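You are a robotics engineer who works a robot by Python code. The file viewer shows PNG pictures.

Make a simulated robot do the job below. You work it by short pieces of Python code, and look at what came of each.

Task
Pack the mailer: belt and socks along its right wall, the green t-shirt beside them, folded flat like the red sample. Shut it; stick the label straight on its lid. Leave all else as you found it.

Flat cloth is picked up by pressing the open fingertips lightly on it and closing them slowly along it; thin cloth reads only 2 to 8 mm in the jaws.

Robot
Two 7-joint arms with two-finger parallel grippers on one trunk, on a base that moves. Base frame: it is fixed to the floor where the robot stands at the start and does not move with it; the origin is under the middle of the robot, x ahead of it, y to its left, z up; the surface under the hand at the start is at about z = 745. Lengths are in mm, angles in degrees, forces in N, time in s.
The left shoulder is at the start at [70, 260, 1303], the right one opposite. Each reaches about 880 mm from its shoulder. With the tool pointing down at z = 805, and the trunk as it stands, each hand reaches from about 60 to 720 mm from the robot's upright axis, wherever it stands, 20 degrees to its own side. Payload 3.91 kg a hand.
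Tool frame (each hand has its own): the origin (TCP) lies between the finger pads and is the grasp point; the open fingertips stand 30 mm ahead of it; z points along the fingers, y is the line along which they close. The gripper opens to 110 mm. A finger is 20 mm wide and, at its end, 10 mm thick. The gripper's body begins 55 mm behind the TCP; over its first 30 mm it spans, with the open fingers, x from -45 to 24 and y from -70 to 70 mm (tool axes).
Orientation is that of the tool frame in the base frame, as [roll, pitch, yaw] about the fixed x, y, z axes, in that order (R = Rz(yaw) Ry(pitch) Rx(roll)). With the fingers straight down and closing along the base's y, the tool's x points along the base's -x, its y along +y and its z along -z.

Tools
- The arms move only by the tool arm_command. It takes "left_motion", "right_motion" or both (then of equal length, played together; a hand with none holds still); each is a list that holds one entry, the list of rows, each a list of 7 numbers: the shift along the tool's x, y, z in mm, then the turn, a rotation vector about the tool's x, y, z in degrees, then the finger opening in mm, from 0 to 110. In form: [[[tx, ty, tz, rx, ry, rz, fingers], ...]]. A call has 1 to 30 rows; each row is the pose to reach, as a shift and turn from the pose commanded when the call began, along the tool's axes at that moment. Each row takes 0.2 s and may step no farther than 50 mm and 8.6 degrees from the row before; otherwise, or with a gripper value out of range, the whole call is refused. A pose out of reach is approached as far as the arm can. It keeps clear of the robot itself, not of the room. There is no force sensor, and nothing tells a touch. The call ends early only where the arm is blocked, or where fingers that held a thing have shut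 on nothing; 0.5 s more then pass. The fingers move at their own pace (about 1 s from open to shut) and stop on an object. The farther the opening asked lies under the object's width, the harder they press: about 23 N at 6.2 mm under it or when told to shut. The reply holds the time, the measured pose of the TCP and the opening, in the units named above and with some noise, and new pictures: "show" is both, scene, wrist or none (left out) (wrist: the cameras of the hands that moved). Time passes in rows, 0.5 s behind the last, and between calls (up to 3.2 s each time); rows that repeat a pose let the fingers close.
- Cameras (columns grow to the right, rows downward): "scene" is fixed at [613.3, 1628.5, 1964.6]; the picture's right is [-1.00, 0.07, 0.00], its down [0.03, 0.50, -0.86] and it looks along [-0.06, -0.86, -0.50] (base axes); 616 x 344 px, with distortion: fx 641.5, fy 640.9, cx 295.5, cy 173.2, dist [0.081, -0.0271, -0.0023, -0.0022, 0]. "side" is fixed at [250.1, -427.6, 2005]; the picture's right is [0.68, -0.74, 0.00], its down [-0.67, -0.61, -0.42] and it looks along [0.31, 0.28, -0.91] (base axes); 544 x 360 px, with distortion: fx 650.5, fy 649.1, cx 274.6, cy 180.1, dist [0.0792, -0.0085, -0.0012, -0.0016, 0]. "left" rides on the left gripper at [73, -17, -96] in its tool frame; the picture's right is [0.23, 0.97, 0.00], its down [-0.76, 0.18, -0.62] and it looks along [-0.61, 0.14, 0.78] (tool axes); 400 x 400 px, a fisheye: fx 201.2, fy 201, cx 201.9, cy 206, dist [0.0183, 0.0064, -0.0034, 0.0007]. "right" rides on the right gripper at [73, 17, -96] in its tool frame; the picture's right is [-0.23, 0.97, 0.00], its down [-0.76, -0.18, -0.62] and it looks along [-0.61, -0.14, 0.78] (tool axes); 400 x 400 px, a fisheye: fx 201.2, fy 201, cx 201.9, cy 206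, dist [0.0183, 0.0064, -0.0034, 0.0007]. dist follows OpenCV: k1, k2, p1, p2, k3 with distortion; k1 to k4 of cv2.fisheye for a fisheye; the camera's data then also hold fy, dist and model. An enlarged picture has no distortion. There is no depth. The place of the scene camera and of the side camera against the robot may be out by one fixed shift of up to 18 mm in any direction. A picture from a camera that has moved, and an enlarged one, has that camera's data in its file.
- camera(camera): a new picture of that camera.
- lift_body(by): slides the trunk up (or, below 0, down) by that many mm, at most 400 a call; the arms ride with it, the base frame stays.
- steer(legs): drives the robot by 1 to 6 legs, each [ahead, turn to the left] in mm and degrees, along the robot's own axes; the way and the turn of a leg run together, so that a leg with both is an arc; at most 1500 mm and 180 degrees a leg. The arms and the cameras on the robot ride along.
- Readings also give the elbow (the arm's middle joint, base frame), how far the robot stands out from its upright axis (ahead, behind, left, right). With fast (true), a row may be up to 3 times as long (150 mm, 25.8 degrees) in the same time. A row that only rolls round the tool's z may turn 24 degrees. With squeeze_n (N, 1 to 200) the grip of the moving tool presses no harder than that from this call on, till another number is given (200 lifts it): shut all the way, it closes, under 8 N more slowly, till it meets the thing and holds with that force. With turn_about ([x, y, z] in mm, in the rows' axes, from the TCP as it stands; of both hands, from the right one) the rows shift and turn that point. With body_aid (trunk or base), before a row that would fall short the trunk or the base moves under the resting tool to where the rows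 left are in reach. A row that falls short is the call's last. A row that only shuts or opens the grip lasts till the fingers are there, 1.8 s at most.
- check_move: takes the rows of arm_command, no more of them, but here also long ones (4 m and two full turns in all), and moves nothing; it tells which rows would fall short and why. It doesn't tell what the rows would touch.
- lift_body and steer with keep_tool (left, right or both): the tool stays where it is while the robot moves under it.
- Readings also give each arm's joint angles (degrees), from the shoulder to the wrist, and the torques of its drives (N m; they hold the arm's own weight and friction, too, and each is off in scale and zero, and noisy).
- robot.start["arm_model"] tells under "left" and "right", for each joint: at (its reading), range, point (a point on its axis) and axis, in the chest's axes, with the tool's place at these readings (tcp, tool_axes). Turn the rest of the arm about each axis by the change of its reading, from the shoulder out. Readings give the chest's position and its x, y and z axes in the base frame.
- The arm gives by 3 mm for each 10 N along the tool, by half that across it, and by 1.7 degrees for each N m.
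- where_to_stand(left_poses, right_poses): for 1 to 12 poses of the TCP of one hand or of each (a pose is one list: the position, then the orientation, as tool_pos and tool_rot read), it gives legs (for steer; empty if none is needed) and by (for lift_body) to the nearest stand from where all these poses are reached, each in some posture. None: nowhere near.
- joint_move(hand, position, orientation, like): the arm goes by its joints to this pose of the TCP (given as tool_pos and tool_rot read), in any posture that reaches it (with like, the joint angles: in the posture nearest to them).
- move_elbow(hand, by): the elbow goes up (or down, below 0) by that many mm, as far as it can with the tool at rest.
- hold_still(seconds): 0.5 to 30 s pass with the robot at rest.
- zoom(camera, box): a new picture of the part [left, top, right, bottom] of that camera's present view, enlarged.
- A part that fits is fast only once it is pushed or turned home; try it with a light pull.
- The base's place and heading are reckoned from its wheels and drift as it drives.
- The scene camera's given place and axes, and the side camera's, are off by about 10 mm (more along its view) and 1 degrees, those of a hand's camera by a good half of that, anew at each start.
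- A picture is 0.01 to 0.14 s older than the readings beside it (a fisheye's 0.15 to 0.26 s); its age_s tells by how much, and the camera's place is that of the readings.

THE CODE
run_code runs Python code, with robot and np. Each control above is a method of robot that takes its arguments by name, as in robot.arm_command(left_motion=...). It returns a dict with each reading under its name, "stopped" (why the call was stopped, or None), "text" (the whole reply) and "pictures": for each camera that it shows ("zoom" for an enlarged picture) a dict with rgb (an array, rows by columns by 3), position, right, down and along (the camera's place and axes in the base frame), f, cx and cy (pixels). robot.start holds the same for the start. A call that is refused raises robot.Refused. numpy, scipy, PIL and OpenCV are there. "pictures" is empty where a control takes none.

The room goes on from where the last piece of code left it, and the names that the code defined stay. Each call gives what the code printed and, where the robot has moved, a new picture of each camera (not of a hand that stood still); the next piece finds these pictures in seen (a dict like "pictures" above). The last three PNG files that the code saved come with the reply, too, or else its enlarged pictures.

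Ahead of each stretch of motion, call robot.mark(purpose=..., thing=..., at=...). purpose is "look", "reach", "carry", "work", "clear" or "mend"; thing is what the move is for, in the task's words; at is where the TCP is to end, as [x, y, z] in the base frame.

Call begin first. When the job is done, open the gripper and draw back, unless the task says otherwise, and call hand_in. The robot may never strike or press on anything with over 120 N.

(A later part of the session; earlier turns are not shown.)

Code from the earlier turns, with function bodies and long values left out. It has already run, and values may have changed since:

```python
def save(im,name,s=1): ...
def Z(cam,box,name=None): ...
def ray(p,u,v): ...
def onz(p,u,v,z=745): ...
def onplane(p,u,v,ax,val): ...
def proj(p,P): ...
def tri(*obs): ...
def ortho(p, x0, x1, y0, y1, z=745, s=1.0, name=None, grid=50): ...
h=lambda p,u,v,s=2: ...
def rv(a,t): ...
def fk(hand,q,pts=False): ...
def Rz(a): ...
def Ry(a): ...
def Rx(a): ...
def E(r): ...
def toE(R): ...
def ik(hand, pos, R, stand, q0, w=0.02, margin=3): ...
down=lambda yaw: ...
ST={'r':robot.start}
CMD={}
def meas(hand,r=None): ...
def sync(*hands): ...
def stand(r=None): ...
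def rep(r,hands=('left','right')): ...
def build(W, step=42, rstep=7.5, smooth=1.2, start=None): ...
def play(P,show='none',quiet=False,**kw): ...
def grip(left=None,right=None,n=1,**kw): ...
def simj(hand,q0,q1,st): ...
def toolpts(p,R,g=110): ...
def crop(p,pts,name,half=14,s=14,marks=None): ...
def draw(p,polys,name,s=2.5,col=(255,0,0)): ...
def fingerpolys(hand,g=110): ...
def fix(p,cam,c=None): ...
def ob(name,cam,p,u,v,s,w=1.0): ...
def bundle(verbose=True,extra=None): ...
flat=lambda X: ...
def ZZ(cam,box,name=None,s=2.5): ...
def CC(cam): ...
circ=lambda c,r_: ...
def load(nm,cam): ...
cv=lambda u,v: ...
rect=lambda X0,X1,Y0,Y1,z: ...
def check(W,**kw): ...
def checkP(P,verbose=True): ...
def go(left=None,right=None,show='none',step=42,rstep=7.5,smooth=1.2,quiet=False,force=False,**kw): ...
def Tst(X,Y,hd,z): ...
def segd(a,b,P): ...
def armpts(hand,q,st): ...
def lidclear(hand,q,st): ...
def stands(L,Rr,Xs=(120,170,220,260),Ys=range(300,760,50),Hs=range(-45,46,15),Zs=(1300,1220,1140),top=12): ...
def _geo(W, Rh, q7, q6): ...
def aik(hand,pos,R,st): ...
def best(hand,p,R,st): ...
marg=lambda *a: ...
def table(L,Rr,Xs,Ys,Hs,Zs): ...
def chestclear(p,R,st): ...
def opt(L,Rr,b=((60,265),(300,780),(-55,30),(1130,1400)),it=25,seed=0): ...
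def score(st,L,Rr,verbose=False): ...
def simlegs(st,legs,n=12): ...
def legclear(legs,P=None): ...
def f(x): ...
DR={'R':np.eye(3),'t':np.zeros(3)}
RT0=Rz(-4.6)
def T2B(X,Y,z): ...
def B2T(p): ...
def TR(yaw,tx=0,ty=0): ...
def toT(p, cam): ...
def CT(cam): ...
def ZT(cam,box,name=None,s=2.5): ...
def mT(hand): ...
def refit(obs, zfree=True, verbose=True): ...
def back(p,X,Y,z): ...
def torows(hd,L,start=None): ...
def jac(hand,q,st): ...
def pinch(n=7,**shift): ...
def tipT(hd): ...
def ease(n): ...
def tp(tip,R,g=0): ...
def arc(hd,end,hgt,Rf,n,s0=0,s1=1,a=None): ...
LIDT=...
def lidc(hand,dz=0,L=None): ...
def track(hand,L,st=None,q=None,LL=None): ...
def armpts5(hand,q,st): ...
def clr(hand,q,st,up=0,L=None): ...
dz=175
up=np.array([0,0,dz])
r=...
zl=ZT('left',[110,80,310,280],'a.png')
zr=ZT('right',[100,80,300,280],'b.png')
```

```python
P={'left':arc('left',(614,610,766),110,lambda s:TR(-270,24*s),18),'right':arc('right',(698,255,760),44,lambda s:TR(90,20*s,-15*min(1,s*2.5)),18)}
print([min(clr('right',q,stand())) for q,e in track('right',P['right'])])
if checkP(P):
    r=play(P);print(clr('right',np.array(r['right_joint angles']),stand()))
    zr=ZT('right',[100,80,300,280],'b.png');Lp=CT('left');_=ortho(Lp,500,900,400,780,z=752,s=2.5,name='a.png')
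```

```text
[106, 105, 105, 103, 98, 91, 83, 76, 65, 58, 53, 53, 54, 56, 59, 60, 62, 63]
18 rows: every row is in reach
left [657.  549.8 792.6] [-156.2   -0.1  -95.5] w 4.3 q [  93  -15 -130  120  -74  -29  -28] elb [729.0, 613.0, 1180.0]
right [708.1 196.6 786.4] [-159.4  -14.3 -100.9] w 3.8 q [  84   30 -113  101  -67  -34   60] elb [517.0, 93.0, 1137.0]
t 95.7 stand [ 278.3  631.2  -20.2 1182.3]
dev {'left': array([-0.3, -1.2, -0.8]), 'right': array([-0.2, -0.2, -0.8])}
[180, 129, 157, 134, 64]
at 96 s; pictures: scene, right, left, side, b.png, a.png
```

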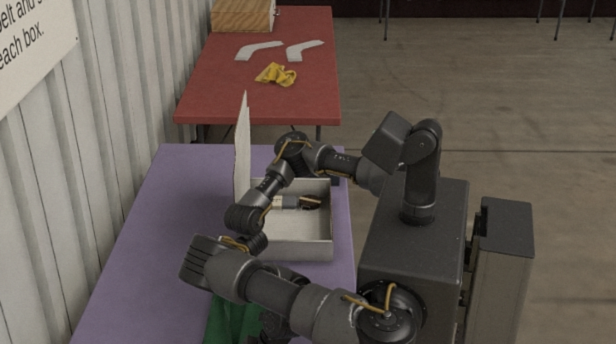

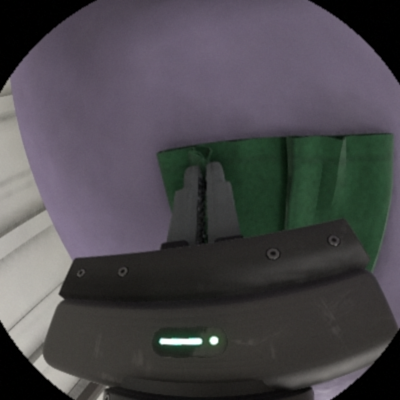

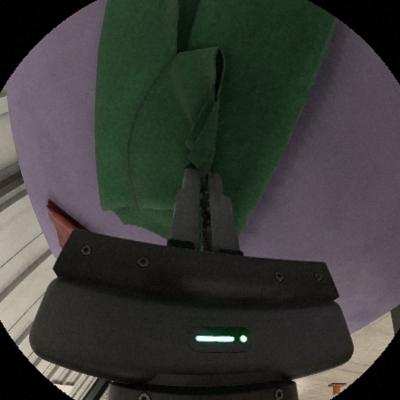

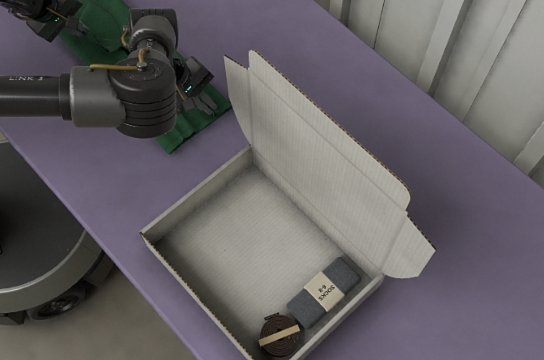

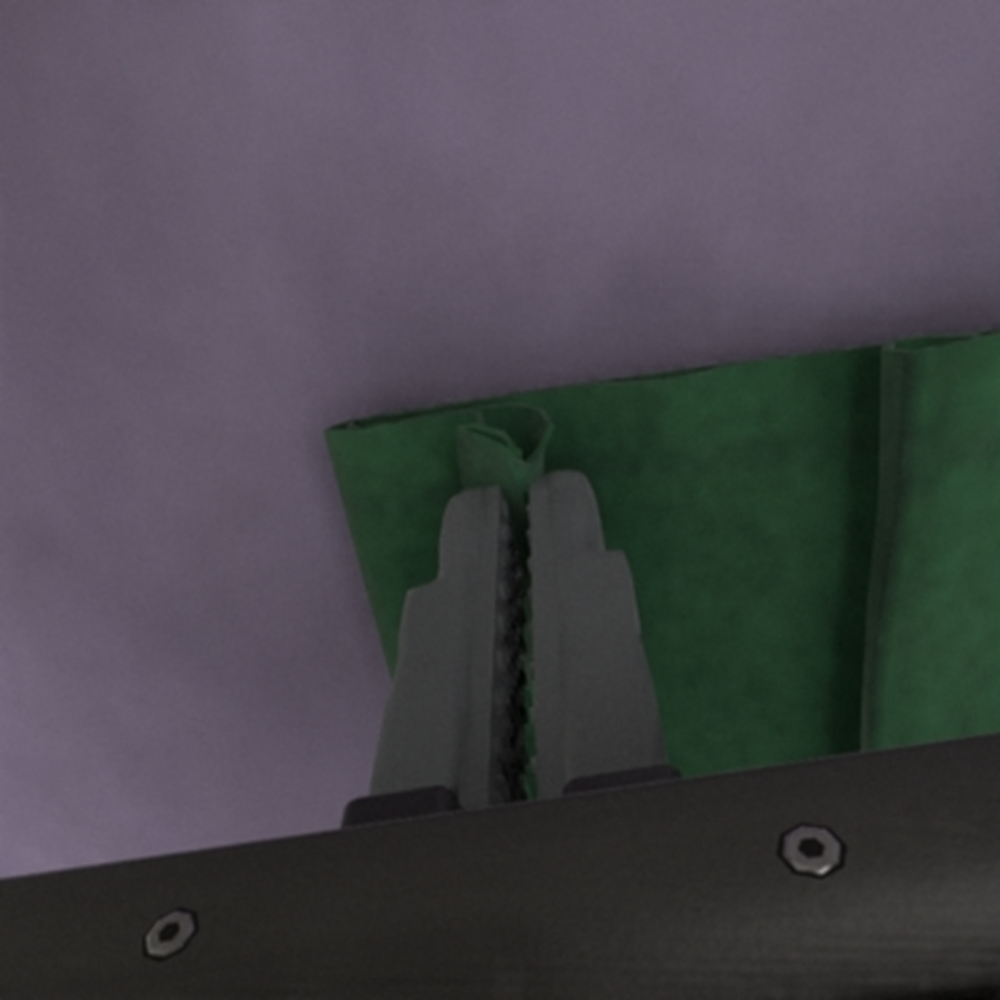

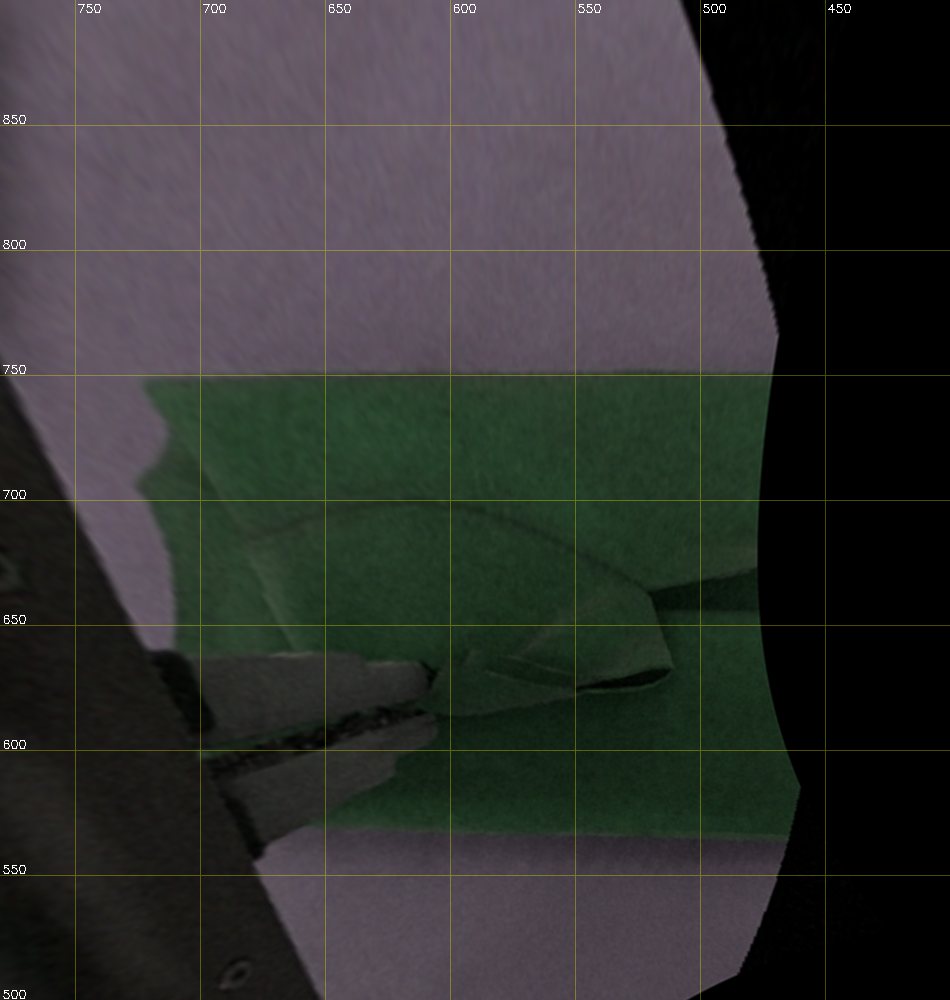

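```python
robot.mark(purpose='clear',thing='green t-shirt, far side',at=[float(a) for a in T2B(570,620,870)])
r=go(left=[tp((608,610,767),TR(-270,18),24)+(42,3),tp((585,610,765),TR(-270,8),24)+(12,),tp((556,610,765),TR(-270,0),24)+(12,),tp((556,615,800),TR(-270,0),26),tp((600,640,870),TR(-270,0),30)],
     right=[tp((693,255,761),TR(90,14,-12),22)+(42,3),tp((676,255,760),TR(90,6,-6),22)+(12,),tp((656,255,761),TR(90,0,0),22)+(12,),tp((640,262,795),TR(90,0,0),26),tp((600,290,870),TR(90,0,0),30)])
Lp=CT('left');Rp_=CT('right')
_=ortho(Lp,500,800,420,780,z=752,s=2.8,name='a.png');_=ortho(Rp_,500,800,180,540,z=752,s=2.8,name='b.png');zs=ZT('side',[130,80,245,160],'c.png')
```

```text
left [658.4 580.8 899.4] [179.8  -0.1 -95.5] w 29.0 q [ 106    8 -114  127  -63    0  -50] elb [787.0, 747.0, 1272.0]
right [622.7 232.8 898.5] [-179.9   -0.4  -95.8] w 30.6 q [ 102   37 -113  118  -72    1   65] elb [480.1, 63.0, 1238.0]
t 98.7 stand [ 278.3  631.6  -20.2 1182.2]
dev {'left': array([-0.1, -0.2, -0.6]), 'right': array([-0.7,  0. , -1.5])}
at 99 s; pictures: scene, right, left, side, a.png, b.png, c.png
```

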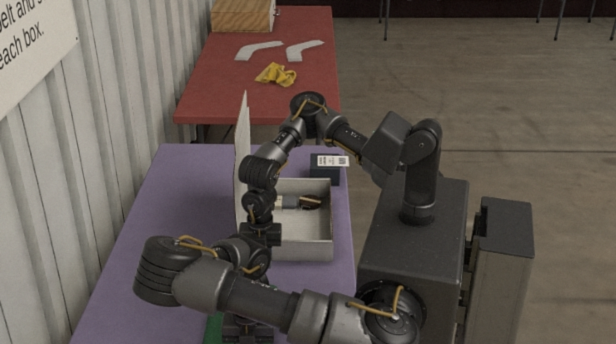

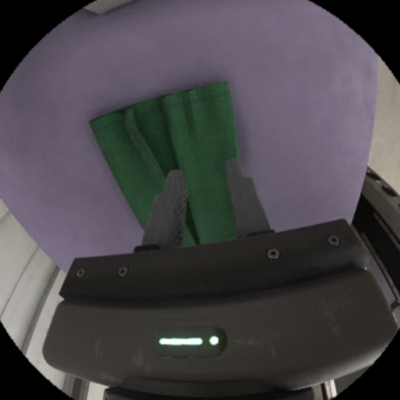

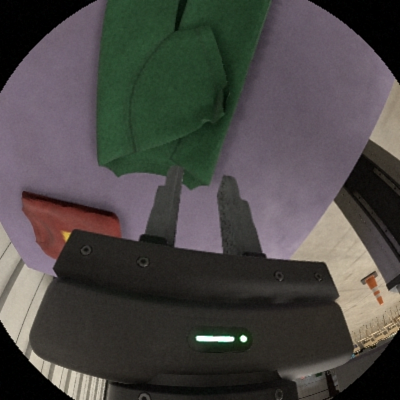

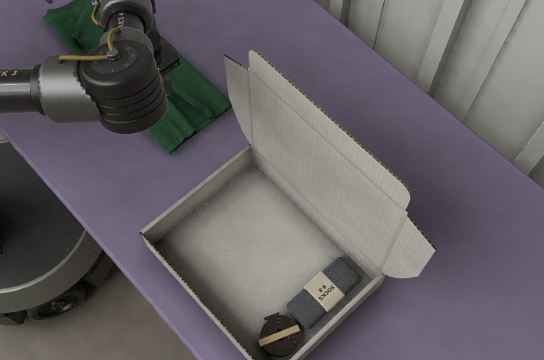

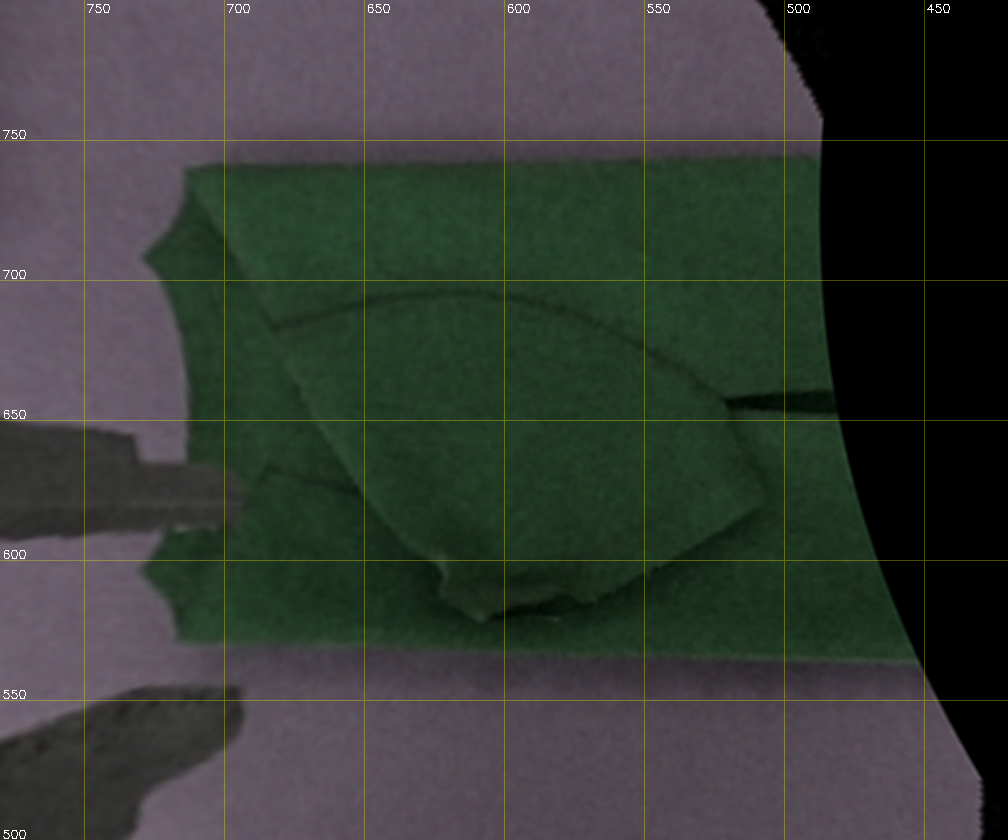

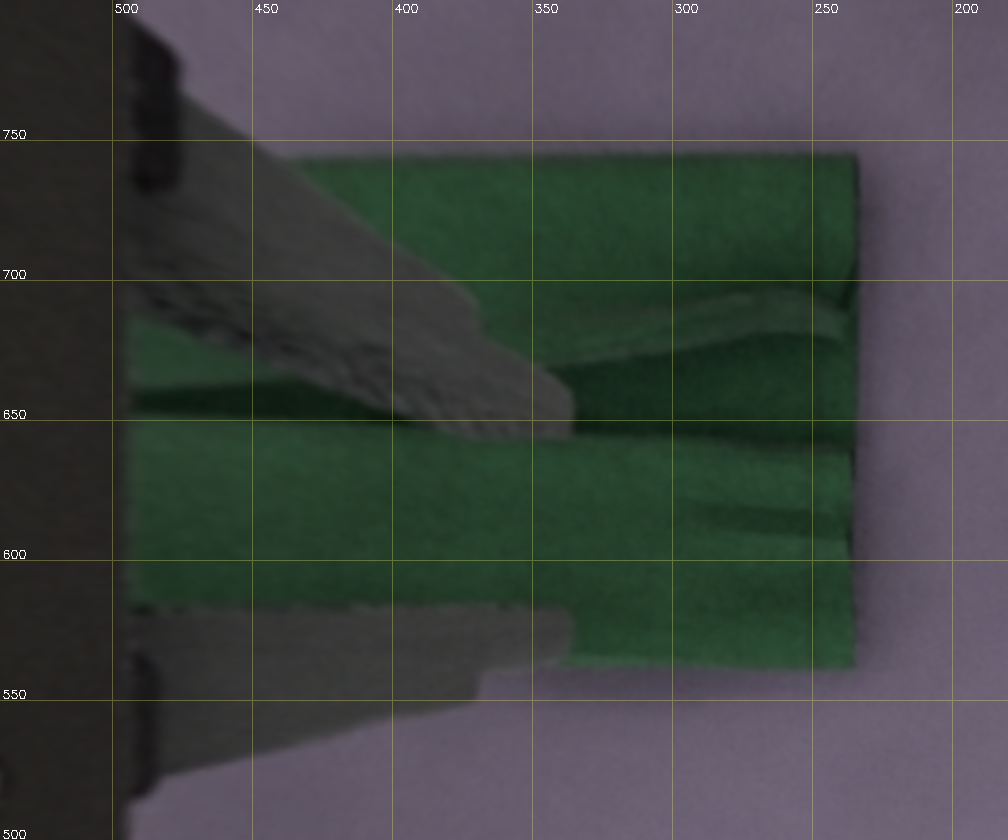

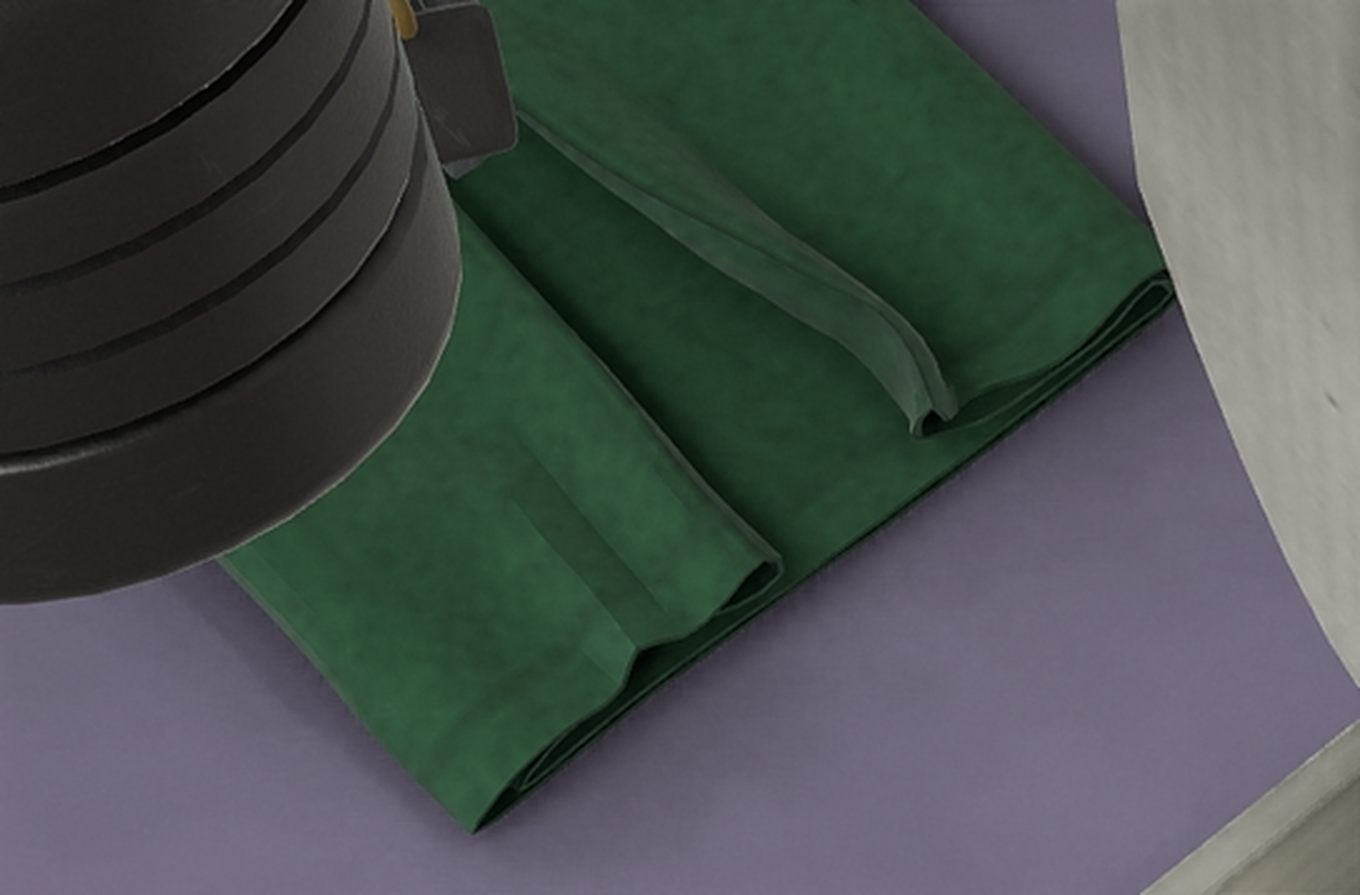

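```python
def turned(st,H,z=None): 
    base=np.degrees(np.arctan2((DR['R']@RT0)[1,0],(DR['R']@RT0)[0,0]));return (st[0],st[1],base+H,st[3] if z is None else z)
def ssd(a,b,c,d): return min(segd(a,b,np.linspace(c,d,12)),segd(c,d,np.linspace(a,b,12)))
def interarm(qL,qR,st):
    A=armpts5('left',qL,st);B=armpts5('right',qR,st)
    return round(min(ssd(A[i],A[i+1],B[j],B[j+1]) for i in range(4) for j in range(4)))
def simseq(seq,qL=None,qR=None,pr=True,L=None):
    qL=np.array(ST['r']['left_joint angles']) if qL is None else qL;qR=np.array(ST['r']['right_joint angles']) if qR is None else qR
    for nm,st,l,r_ in seq:
        qL,eL,_=ik('left',l[0],l[1],st,qL,margin=1);qR,eR,_=ik('right',r_[0],r_[1],st,qR,margin=1)
        if pr and nm: print('%-6s'%nm,'L',np.round(qL).astype(int),eL,'R',np.round(qR).astype(int),eR,'inter',interarm(qL,qR,st),'lid',min(clr('left',qL,st,L=L)),min(clr('right',qR,st,L=L)))
    return qL,qR
XL,XR=724,583
def hf(s,tilt=14):
    th=np.pi*s;c=0.75*(1-np.cos(th))/2+0.25*s;Y=270+(681-270)*c;z=749+(772-749)*c+175*np.sin(th)
    return tp((XL,Y,z),TR(-180,0,-tilt*s)),tp((XR,Y,z),TR(0,0,-tilt*s))
st0=stand();print(B2T(np.r_[st0[:2],0]))
qa=best('left',*hf(0)[0][:2],turned(st0,-44))[1];qb=best('right',*hf(0)[1][:2],turned(st0,-44))[1]
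seq=[('%.2f'%s,turned(st0,H))+hf(s) for s,H in [(0,-44),(.1,-44),(.2,-44),(.3,-44),(.4,-44),(.44,-44),(.44,-32),(.44,-20),(.5,-20),(.6,-20),(.7,-20),(.72,-20),(.72,-10),(.72,0),(.8,0),(.9,0),(1,0)]]
_=simseq(seq,qa,qb)
```

```text
[216.7 652.2   0. ]
0.00   L [  84   -5 -118   42  -66   15    6] 0.0 R [  88   -3 -119   75  -61    5  126] 0.0 inter 123 lid 116 151
0.10   L [  90    3 -112   60  -69   10   13] 0.0 R [  94   -4 -116   82  -66    6  132] 0.0 inter 133 lid 138 166
0.20   L [  95   11 -108   76  -72    8   20] 0.0 R [  99   -6 -111   87  -70    8  139] 0.0 inter 138 lid 171 195
0.30   L [  99   20 -105   91  -74    7   26] 0.0 R [ 103  -10 -107   90  -74   11  146] 0.0 inter 140 lid 216 235
0.40   L [ 103   29 -103  105  -76    6   31] 0.0 R [ 107  -16 -103   91  -77   13  153] 0.0 inter 140 lid 271 286
0.44   L [ 104   32 -102  111  -76    6   32] 0.0 R [ 108  -19 -101   90  -78   14  155] 0.0 inter 140 lid 294 309
0.44   L [ 103   15 -103   96  -74    9   23] 0.0 R [ 107   -6 -101  104  -79   12  168] 0.0 inter 139 lid 294 291
0.44   L [ 103   -2 -104   79  -72   15   12] 0.0 R [104   8 -99 113 -83  12 171] 20.4 inter 114 lid 294 233
0.50   L [ 104    5 -103   88  -72   12   15] 0.0 R [105   2 -99 109 -83  15 171] 28.5 inter 111 lid 330 253
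0.60   L [ 103   15 -102  101  -71    9   17] 0.0 R [ 105   -9 -100  100  -83   18  171] 37.1 inter 102 lid 390 300
0.70   L [ 101   23 -104  110  -69    4   17] 0.0 R [ 104  -20 -103   90  -83   19  171] 39.4 inter 100 lid 445 342
0.72   L [ 101   25 -104  111  -68    3   16] 0.0 R [ 103  -22 -103   88  -83   19  171] 39.1 inter 100 lid 455 349
0.72   L [ 100   12 -104   99  -67    7    8] 0.0 R [ 102  -12 -104   93  -83   21  171] 64.7 inter 74 lid 455 332
0.72   L [ 100   -2 -105   86  -66   12    0] 0.0 R [ 101    0 -105  100  -83   23  171] 90.0 inter 46 lid 455 316
0.80   L [  97    4 -106   91  -63    7   -1] 0.0 R [  97   -9 -108   90  -83   22  171] 86.7 inter 53 lid 491 350
0.90   L [  93    9 -109   93  -59    3   -5] 0.0 R [  91  -17 -111   79  -83   18  171] 78.0 inter 66 lid 525 378
1.00   L [  87   11 -112   91  -54   -1  -11] 0.0 R [  83  -21 -114   70  -83   12  171] 65.6 inter 78 lid 547 392
at 99 s; pictures: none, as the robot has not moved
```

```python
def hf(s,tilt=12,psi=32):
    th=np.pi*s;c=0.75*(1-np.cos(th))/2+0.25*s;Y=270+(681-270)*c;z=749+(772-749)*c+175*np.sin(th);w=psi*min(1,s/0.7)
    return tp((XL,Y,z),TR(-180+w*0.6,0,-tilt*s)),tp((XR,Y,z),TR(w,0,-tilt*s))
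seq=[('%.2f'%s,turned(st0,H))+hf(s) for s,H in [(0,-42),(.1,-42),(.2,-42),(.3,-42),(.4,-42),(.44,-42),(.44,-32),(.44,-20),(.5,-20),(.6,-20),(.68,-20),(.68,-10),(.68,-1),(.8,-1),(.9,-1),(1,-1)]]
_=simseq(seq,qa,qb)
print()
seq=[('%.2f'%s,turned(st0,H))+hf(s,0) for s,H in [(0,-32),(.1,-32),(.2,-32),(.3,-32),(.4,-32),(.5,-32),(.56,-32),(.56,-20),(.56,-6),(.6,-6),(.7,-6),(.8,-6),(.9,-6),(1,-6)]]
_=simseq(seq,qa,qb)
```

```text
0.00   L [  83  -10 -122   35  -66   20    4] 0.0 R [  88    0 -119   78  -61    4  128] 0.0 inter 115 lid 115 151
0.10   L [  90   -1 -114   56  -69   13   14] 0.0 R [  94   -1 -116   85  -65    6  130] 0.0 inter 129 lid 138 166
0.20   L [  95    8 -108   72  -72    9   23] 0.0 R [ 100   -3 -113   90  -69    8  132] 0.0 inter 137 lid 170 194
0.30   L [  99   16 -105   88  -75    8   32] 0.0 R [ 105   -8 -109   93  -72   11  135] 0.0 inter 140 lid 215 235
0.40   L [ 102   25 -102  102  -77    7   40] 0.0 R [ 108  -14 -105   94  -74   14  137] 0.0 inter 140 lid 270 285
0.44   L [ 103   29 -102  107  -77    7   43] 0.0 R [ 109  -17 -104   94  -75   15  138] 0.0 inter 140 lid 293 307
0.44   L [ 103   15 -102   95  -75    9   34] 0.0 R [ 108   -6 -104  105  -76   13  148] 0.0 inter 139 lid 293 298
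0.44   L [ 103   -3 -104   77  -73   15   23] 0.0 R [ 108    7 -104  118  -76   11  160] 0.0 inter 133 lid 293 255
0.50   L [ 103    4 -102   87  -73   13   28] 0.0 R [ 109    1 -103  116  -76   12  161] 0.0 inter 138 lid 329 274
0.60   L [ 103   14 -101  100  -73    9   33] 0.0 R [ 109   -9 -102  111  -77   14  160] 0.0 inter 139 lid 388 312
0.68   L [ 101   21 -102  107  -71    5   36] 0.0 R [ 108  -16 -103  104  -76   14  158] 0.0 inter 140 lid 433 344
0.68   L [ 101    7 -102   95  -70    9   27] 0.0 R [ 107   -7 -104  115  -77   12  169] 0.0 inter 139 lid 433 330
0.68   L [ 102   -5 -104   83  -69   13   19] 0.0 R [102   4 -99 121 -83  12 171] 16.0 inter 115 lid 433 301
0.80   L [  97    4 -106   91  -65    7   18] 0.0 R [  97   -7 -102  110  -83    8  171] 10.6 inter 124 lid 489 338
0.90   L [  92    9 -108   94  -61    2   15] 0.0 R [  92  -14 -106  102  -83    3  171] 2.9 inter 134 lid 523 359
1.00   L [  87   11 -111   92  -56   -2   10] 0.0 R [  86  -18 -112   93  -80    0  168] 0.0 inter 138 lid 544 375

0.00   L [  86  -22 -144   37  -44   35   20] 21.1 R [  89   13 -119   91  -60   -1  136] 0.0 inter 108 lid 139 149
0.10   L [  93  -22 -142   41  -50   39   22] 4.3 R [  95   13 -117   97  -64    2  137] 0.0 inter 98 lid 139 164
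0.20   L [ 102  -15 -134   57  -53   34   26] 0.0 R [ 100   11 -113  103  -67    6  140] 0.0 inter 106 lid 167 191
0.30   L [ 109   -6 -129   74  -55   29   33] 0.0 R [ 105    6 -109  106  -69    9  143] 0.0 inter 116 lid 210 230
0.40   L [ 114    3 -126   88  -56   25   38] 0.0 R [ 108    0 -105  107  -70   13  146] 0.0 inter 125 lid 263 279
0.50   L [ 117   11 -125  101  -56   21   43] 0.0 R [ 109   -7 -103  105  -71   14  147] 0.0 inter 132 lid 320 302
0.56   L [ 118   16 -126  107  -56   18   46] 0.0 R [ 109  -12 -102  103  -71   15  148] 0.0 inter 135 lid 355 313
0.56   L [ 116    0 -124   93  -55   25   38] 0.0 R [ 109    0 -102  116  -71   12  160] 0.0 inter 124 lid 355 273
0.56   L [ 116  -19 -126   74  -52   35   28] 0.0 R [101  16 -93 129 -83   9 171] 5.7 inter 101 lid 355 210
0.60   L [ 116  -15 -125   79  -52   32   30] 0.0 R [100  12 -93 127 -83   8 171] 5.1 inter 104 lid 378 227
0.70   L [ 114   -8 -126   89  -51   25   33] 0.0 R [ 98   3 -94 121 -82   5 171] 0.0 inter 115 lid 431 264
0.80   L [ 111   -3 -129   95  -49   18   32] 0.0 R [ 94  -4 -98 114 -81   1 170] 0.0 inter 116 lid 475 286
0.90   L [ 107    0 -132   97  -46   12   30] 0.0 R [  89  -10 -102  105  -79   -4  167] 0.0 inter 118 lid 507 304
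1.00   L [ 101    1 -136   95  -44    7   28] 0.0 R [  84  -13 -107   98  -75   -8  162] 0.0 inter 119 lid 525 315
at 99 s; pictures: none, as the robot has not moved
```

```python
robot.mark(purpose='reach',thing='green t-shirt, hem corners',at=[float(a) for a in T2B(724,258,779)])
def hdg():
    M=DR['R']@RT0;return stand()[2]-np.degrees(np.arctan2(M[1,0],M[0,0]))
print(hdg())
r=robot.steer(legs=[[0,float(-42-hdg())]],keep_tool='right');rep(r);sync();print(hdg(),mT('left'),mT('right'))
WL=[(T2B(700,400,880),TR(-215),30),(T2B(724,262,835),TR(-180),30)]
WR=[(T2B(570,270,865),TR(45),30),(T2B(583,260,835),TR(10),30)]
P=build({'left':WL,'right':WR});checkP(P)
_=simseq([(str(i),stand(),l,r_) for i,(l,r_) in enumerate(zip(P['left'],P['right']))])
```

```text
-14.442686935175448
left [594.3 413.9 899. ] [ 179.8   -0.1 -122.7] w 29.0 q [ 106    8 -114  127  -63    0  -50] elb [785.0, 505.0, 1270.0]
right [628.7 237.  898.2] [179.9  -0.2 -95.1] w 30.6 q [ 100   -1 -111   83  -70   12   43] elb [418.0, 155.0, 1236.0]
t 103.4 stand [ 278.2  631.1  -47.  1180.8]
-41.27685832138174 [552.9 467.3 899. ] [604.9 294.8 898.2]
17 rows: every row is in reach
0      L [ 105    8 -114  126  -63    0  -48] 0.0 R [ 100   -1 -111   83  -70   12   45] 0.0 inter 162 lid 282 99
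1      L [ 105   10 -115  124  -64    1  -44] 0.0 R [  99    0 -111   84  -70   11   48] 0.0 inter 158 lid 262 106
2      L [ 105   11 -115  121  -64    1  -40] 0.0 R [  99    0 -110   85  -71   10   52] 0.0 inter 154 lid 243 113
3      L [ 104   12 -115  119  -64    2  -36] 0.0 R [  98    1 -110   85  -71   10   56] 0.0 inter 152 lid 227 120
4      L [ 104   13 -115  116  -64    3  -32] 0.0 R [  97    2 -109   86  -72    9   60] 0.0 inter 152 lid 213 127
5      L [ 103   13 -115  113  -65    4  -28] 0.0 R [  97    2 -109   86  -72    8   64] 0.0 inter 153 lid 203 135
6      L [ 103   14 -115  110  -65    4  -24] 0.0 R [  96    3 -109   87  -72    7   68] 0.0 inter 155 lid 196 143
7      L [ 102   14 -115  107  -65    5  -19] 0.0 R [  96    4 -108   87  -73    7   72] 0.0 inter 158 lid 194 151
8      L [ 102   15 -115  104  -66    6  -15] 0.0 R [  95    4 -108   87  -73    6   76] 0.0 inter 163 lid 195 158
9      L [ 101   15 -115  101  -66    6  -11] 0.0 R [  95    5 -107   88  -73    5   80] 0.0 inter 169 lid 199 159
10     L [ 100   15 -115   98  -67    7   -7] 0.0 R [  94    6 -107   88  -73    4   84] 0.0 inter 176 lid 206 159
11     L [  99   13 -115   92  -67    8   -3] 0.0 R [  93    6 -107   88  -74    4   89] 0.0 inter 174 lid 207 158
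12     L [  97   10 -115   84  -67   10    1] 0.0 R [  92    6 -106   87  -74    3   95] 0.0 inter 157 lid 194 155
13     L [  95    5 -115   74  -68   12    3] 0.0 R [  91    6 -106   85  -75    2  101] 0.0 inter 141 lid 176 152
14     L [  93    0 -116   62  -68   15    5] 0.0 R [  90    5 -105   83  -75    1  107] 0.0 inter 127 lid 148 148
15     L [  91   -7 -119   48  -68   20    6] 0.0 R [  89    5 -105   82  -75    1  112] 0.0 inter 115 lid 121 145
16     L [  90  -11 -123   39  -68   24    6] 0.0 R [  88    5 -104   81  -75    0  115] 0.0 inter 109 lid 108 144
at 103 s; pictures: scene, right, left, side
```

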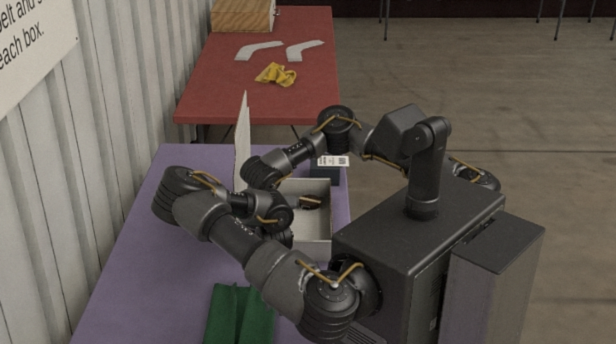

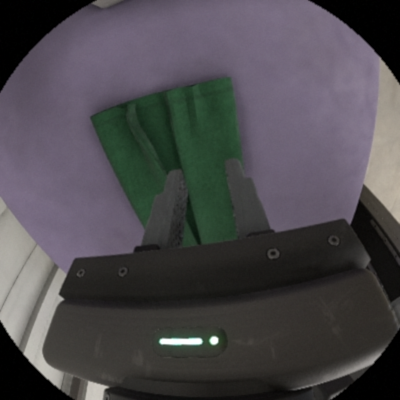

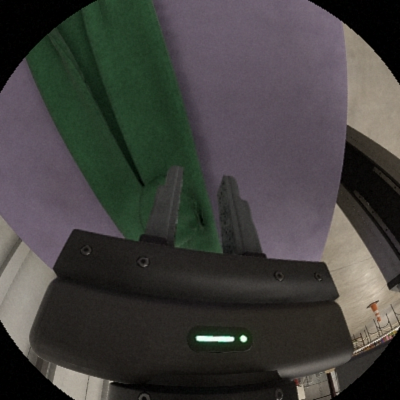

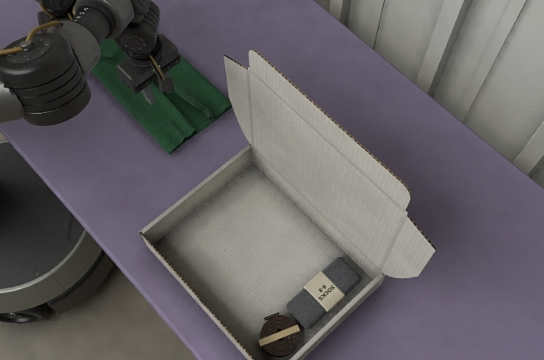

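```python
r=play(P)
zl=ZT('left',[80,40,330,290]);zr=ZT('right',[80,40,330,290])
_=ortho(zl,620,790,190,400,z=750,s=5,name='a.png',grid=20)
_=ortho(zr,520,690,190,400,z=750,s=5,name='b.png',grid=20)
print(interarm(np.array(r['left_joint angles']),np.array(r['right_joint angles']),stand()))
```

```text
left [744.2 193.1 835.4] [179.9   0.1  -5.9] w 29.0 q [  89  -11 -121   38  -69   23    5] elb [695.0, 423.0, 1161.0]
right [604.1 204.7 834.9] [ 179.9    0.  -175.6] w 30.6 q [  91    4 -110   82  -70    4  117] elb [396.0, 126.0, 1178.0]
t 107.3 stand [ 278.2  631.6  -47.  1182. ]
dev {'left': array([0.3, 0.6, 0.4]), 'right': array([ 0.6,  0.1, -0.1])}
112
at 107 s; pictures: scene, right, left, side, a.png, b.png
```

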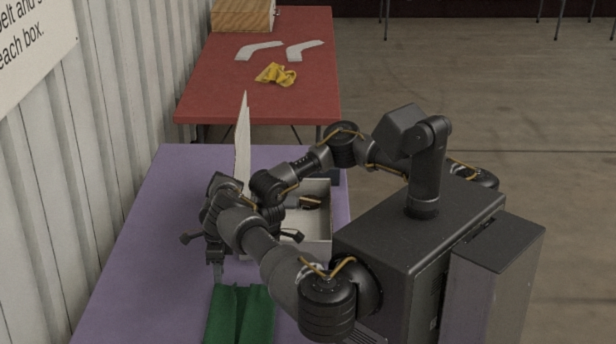

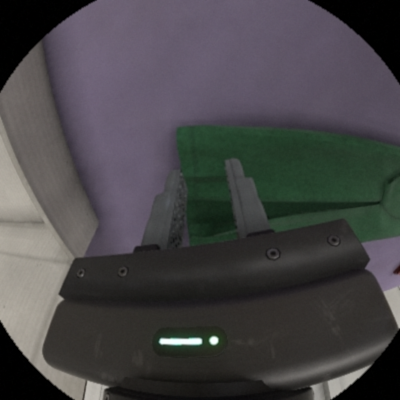

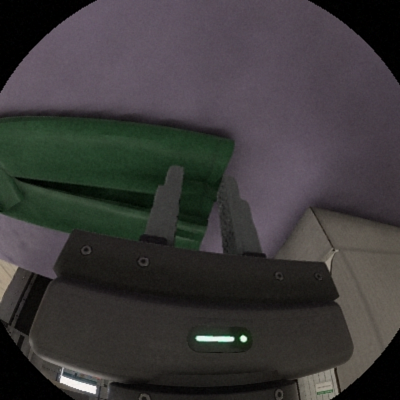

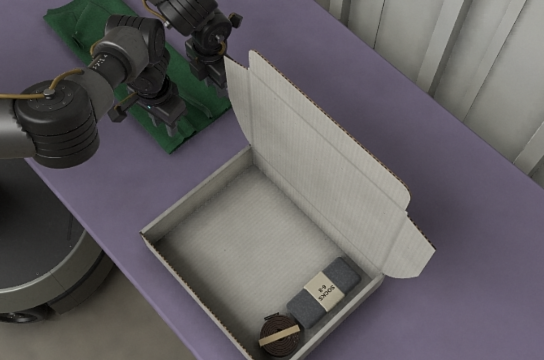

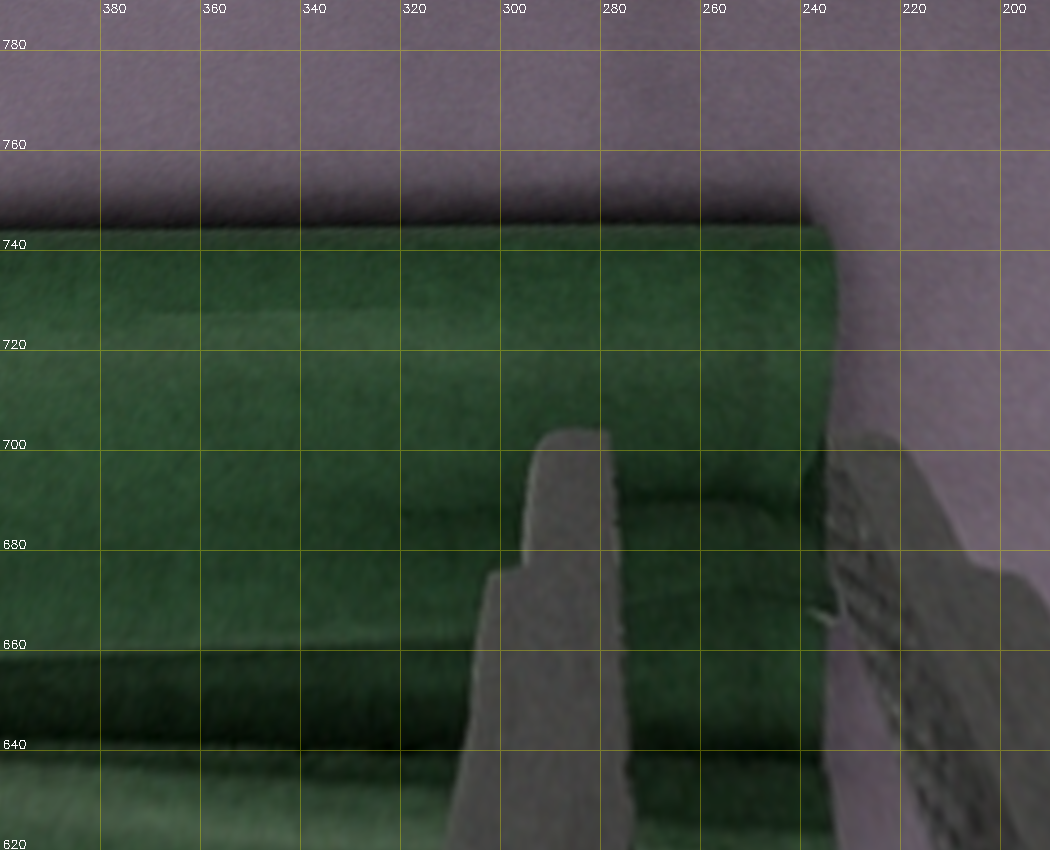

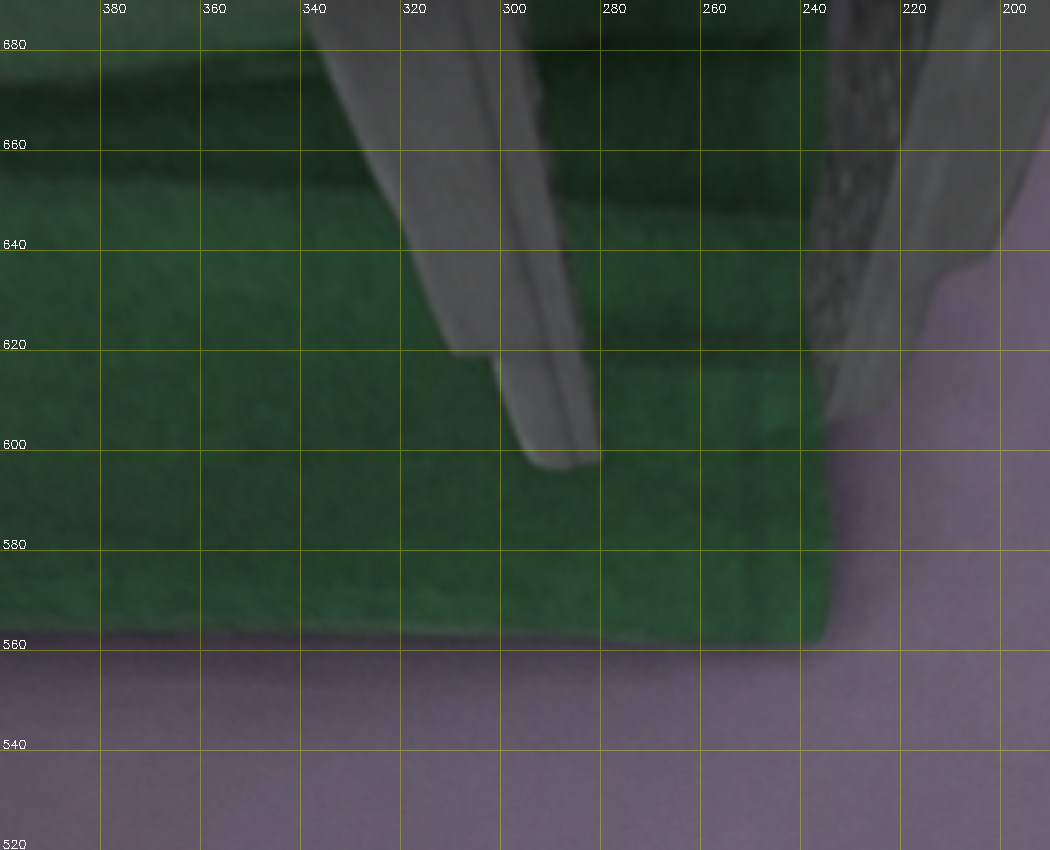

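```python
XL,XR=725,582
r=go(left=[(T2B(XL,257,795),TR(-180),30),(T2B(XL,257,778),None,30,10)],right=[(T2B(XR,257,795),TR(10),30),(T2B(XR,257,778),None,30,10)],step=30)
robot.mark(purpose='work',thing='green t-shirt, fold the hem up to the collar',at=[float(a) for a in T2B(XL,687,800)])
if min((meas(k)[0]-CMD[k][0])[2] for k in ('left','right'))>0.8:
    r=pinch(5,left=[0,10,0],right=[-1.5,10,0])
zl=ZT('left',[110,80,310,280],'a.png');zr=ZT('right',[100,80,300,280],'b.png');zs=ZT('side',[130,80,245,160],'c.png')
```

```text
5 rows: left hand would fall short: row 2, 3, 4, 5 (row 2: the arm would meet the other arm; short by 6.0 mm and 0.0 degrees; another posture of the arm reaches the last pose; with body_aid the robot looks for a place from which the rows are in reach)
Traceback (most recent call last):
  File "code73", line 3, in <module>
    r=go(left=[(T2B(XL,257,795),TR(-180),30),(T2B(XL,257,778),None,30,10)],right=[(T2B(XR,257,795),TR(10),30),(T2B(XR,257,778),None,30,10)],step=30)
  File "code38", line 16, in go
    if not force and not checkP(P,False): raise RuntimeError('not in reach, nothing moved')
                                          ^^^^^^^^^^^^^^^^^^^^^^^^^^^^^^^^^^^^^^^^^^^^^^^^^
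RuntimeError: not in reach, nothing moved
at 107 s; pictures: scene, side
```

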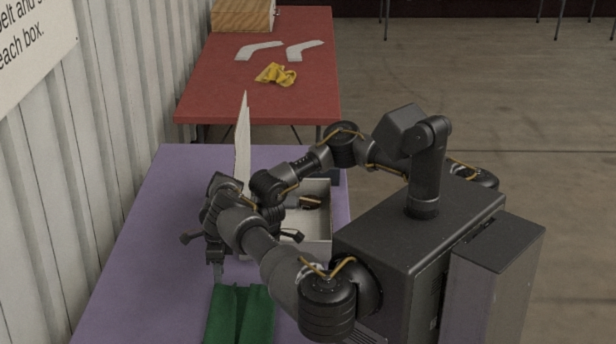

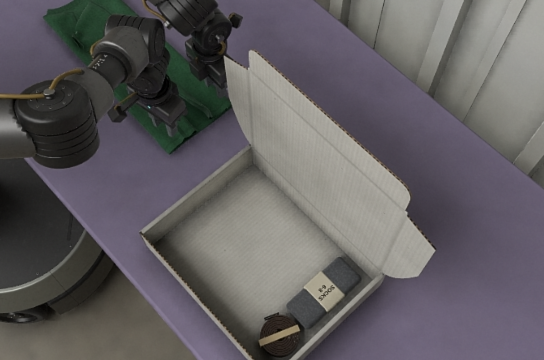

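```python
XL,XR=727,580
for lean in (3,5,8):
    W=dict(left=[tp((XL,257,765),TR(-180),30),tp((XL,257,748),TR(-180),30)+(10,)],right=[tp((XR,257,765),TR(8,lean),30),tp((XR,257,748),TR(8,lean),30)+(10,)])
    P=build(W,step=30)
    def hf(s,tilt=10,psi=30):
        th=np.pi*s;c=0.75*(1-np.cos(th))/2+0.25*s;Y=267+(681-267)*c;z=749+(772-749)*c+175*np.sin(th);w=psi*min(1,s/0.7)
        return tp((XL,Y,z),TR(-180+w*0.6,0,-tilt*s)),tp((XR,Y,z),TR(8+w,lean,-tilt*s))
    for s in np.linspace(0,.44,10):
        l,r_=hf(s);P['left'].append(l);P['right'].append(r_)
    print(lean);checkP(P)
```

```text
3
15 rows: every row is in reach
5
15 rows: every row is in reach
8
15 rows: every row is in reach
at 107 s; pictures: scene, side
```

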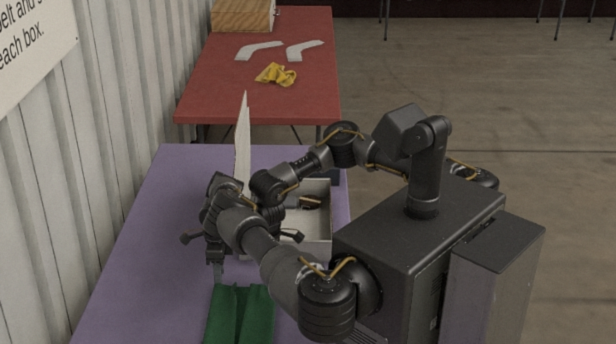

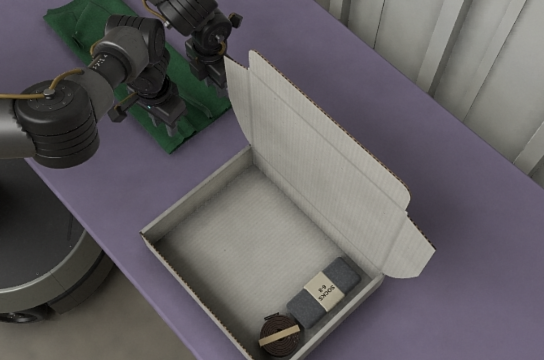

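```python
lean=4
r=go(left=[tp((XL,257,765),TR(-180),30),tp((XL,257,748),TR(-180),30)+(10,)],right=[tp((XR,257,765),TR(8,lean),30),tp((XR,257,748),TR(8,lean),30)+(10,)],step=30)
robot.mark(purpose='work',thing='green t-shirt, fold the hem up to the collar',at=[float(a) for a in T2B(XL,687,800)])
if min((meas(k)[0]-CMD[k][0])[2] for k in ('left','right'))>0.8:
    r=pinch(5,left=[0,10,0],right=[-1.4,10,0])
zl=ZT('left',[110,80,310,280],'a.png');zr=ZT('right',[100,80,300,280],'b.png');zs=ZT('side',[130,80,245,160],'c.png')
```

```text
left [746.2 187.4 780.7] [179.8  -0.1  -6. ] w 28.9 q [  82  -18 -134   23  -62   34    4] elb [654.0, 411.0, 1108.0]
right [597.8 202.9 779.9] [-179.5    4.1 -177.8] w 29.2 q [  86    6 -112   83  -63   -4  118] elb [383.0, 118.0, 1139.0]
t 109.0 stand [ 277.3  632.1  -47.  1181. ]
dev {'left': array([-0.2,  0.2,  2.7]), 'right': array([-0.3,  0.8,  2. ])}
left [746.5 196.4 780.1] [179.7   0.   -5.6] w 2.8 q [  83  -13 -125   30  -65   24    2] elb [678.0, 420.0, 1116.0]
right [597.7 212.  779.6] [-179.1    4.3 -177.9] w 3.1 q [  85    6 -112   84  -64   -5  119] elb [386.0, 120.0, 1138.0]
t 110.5 stand [ 277.4  631.7  -47.  1181. ]
dev {'left': array([-0.9, -0.7,  2.1]), 'right': array([ 0. , -0.2,  1.7])}
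at 111 s; pictures: scene, right, left, side, a.png, b.png, c.png
```

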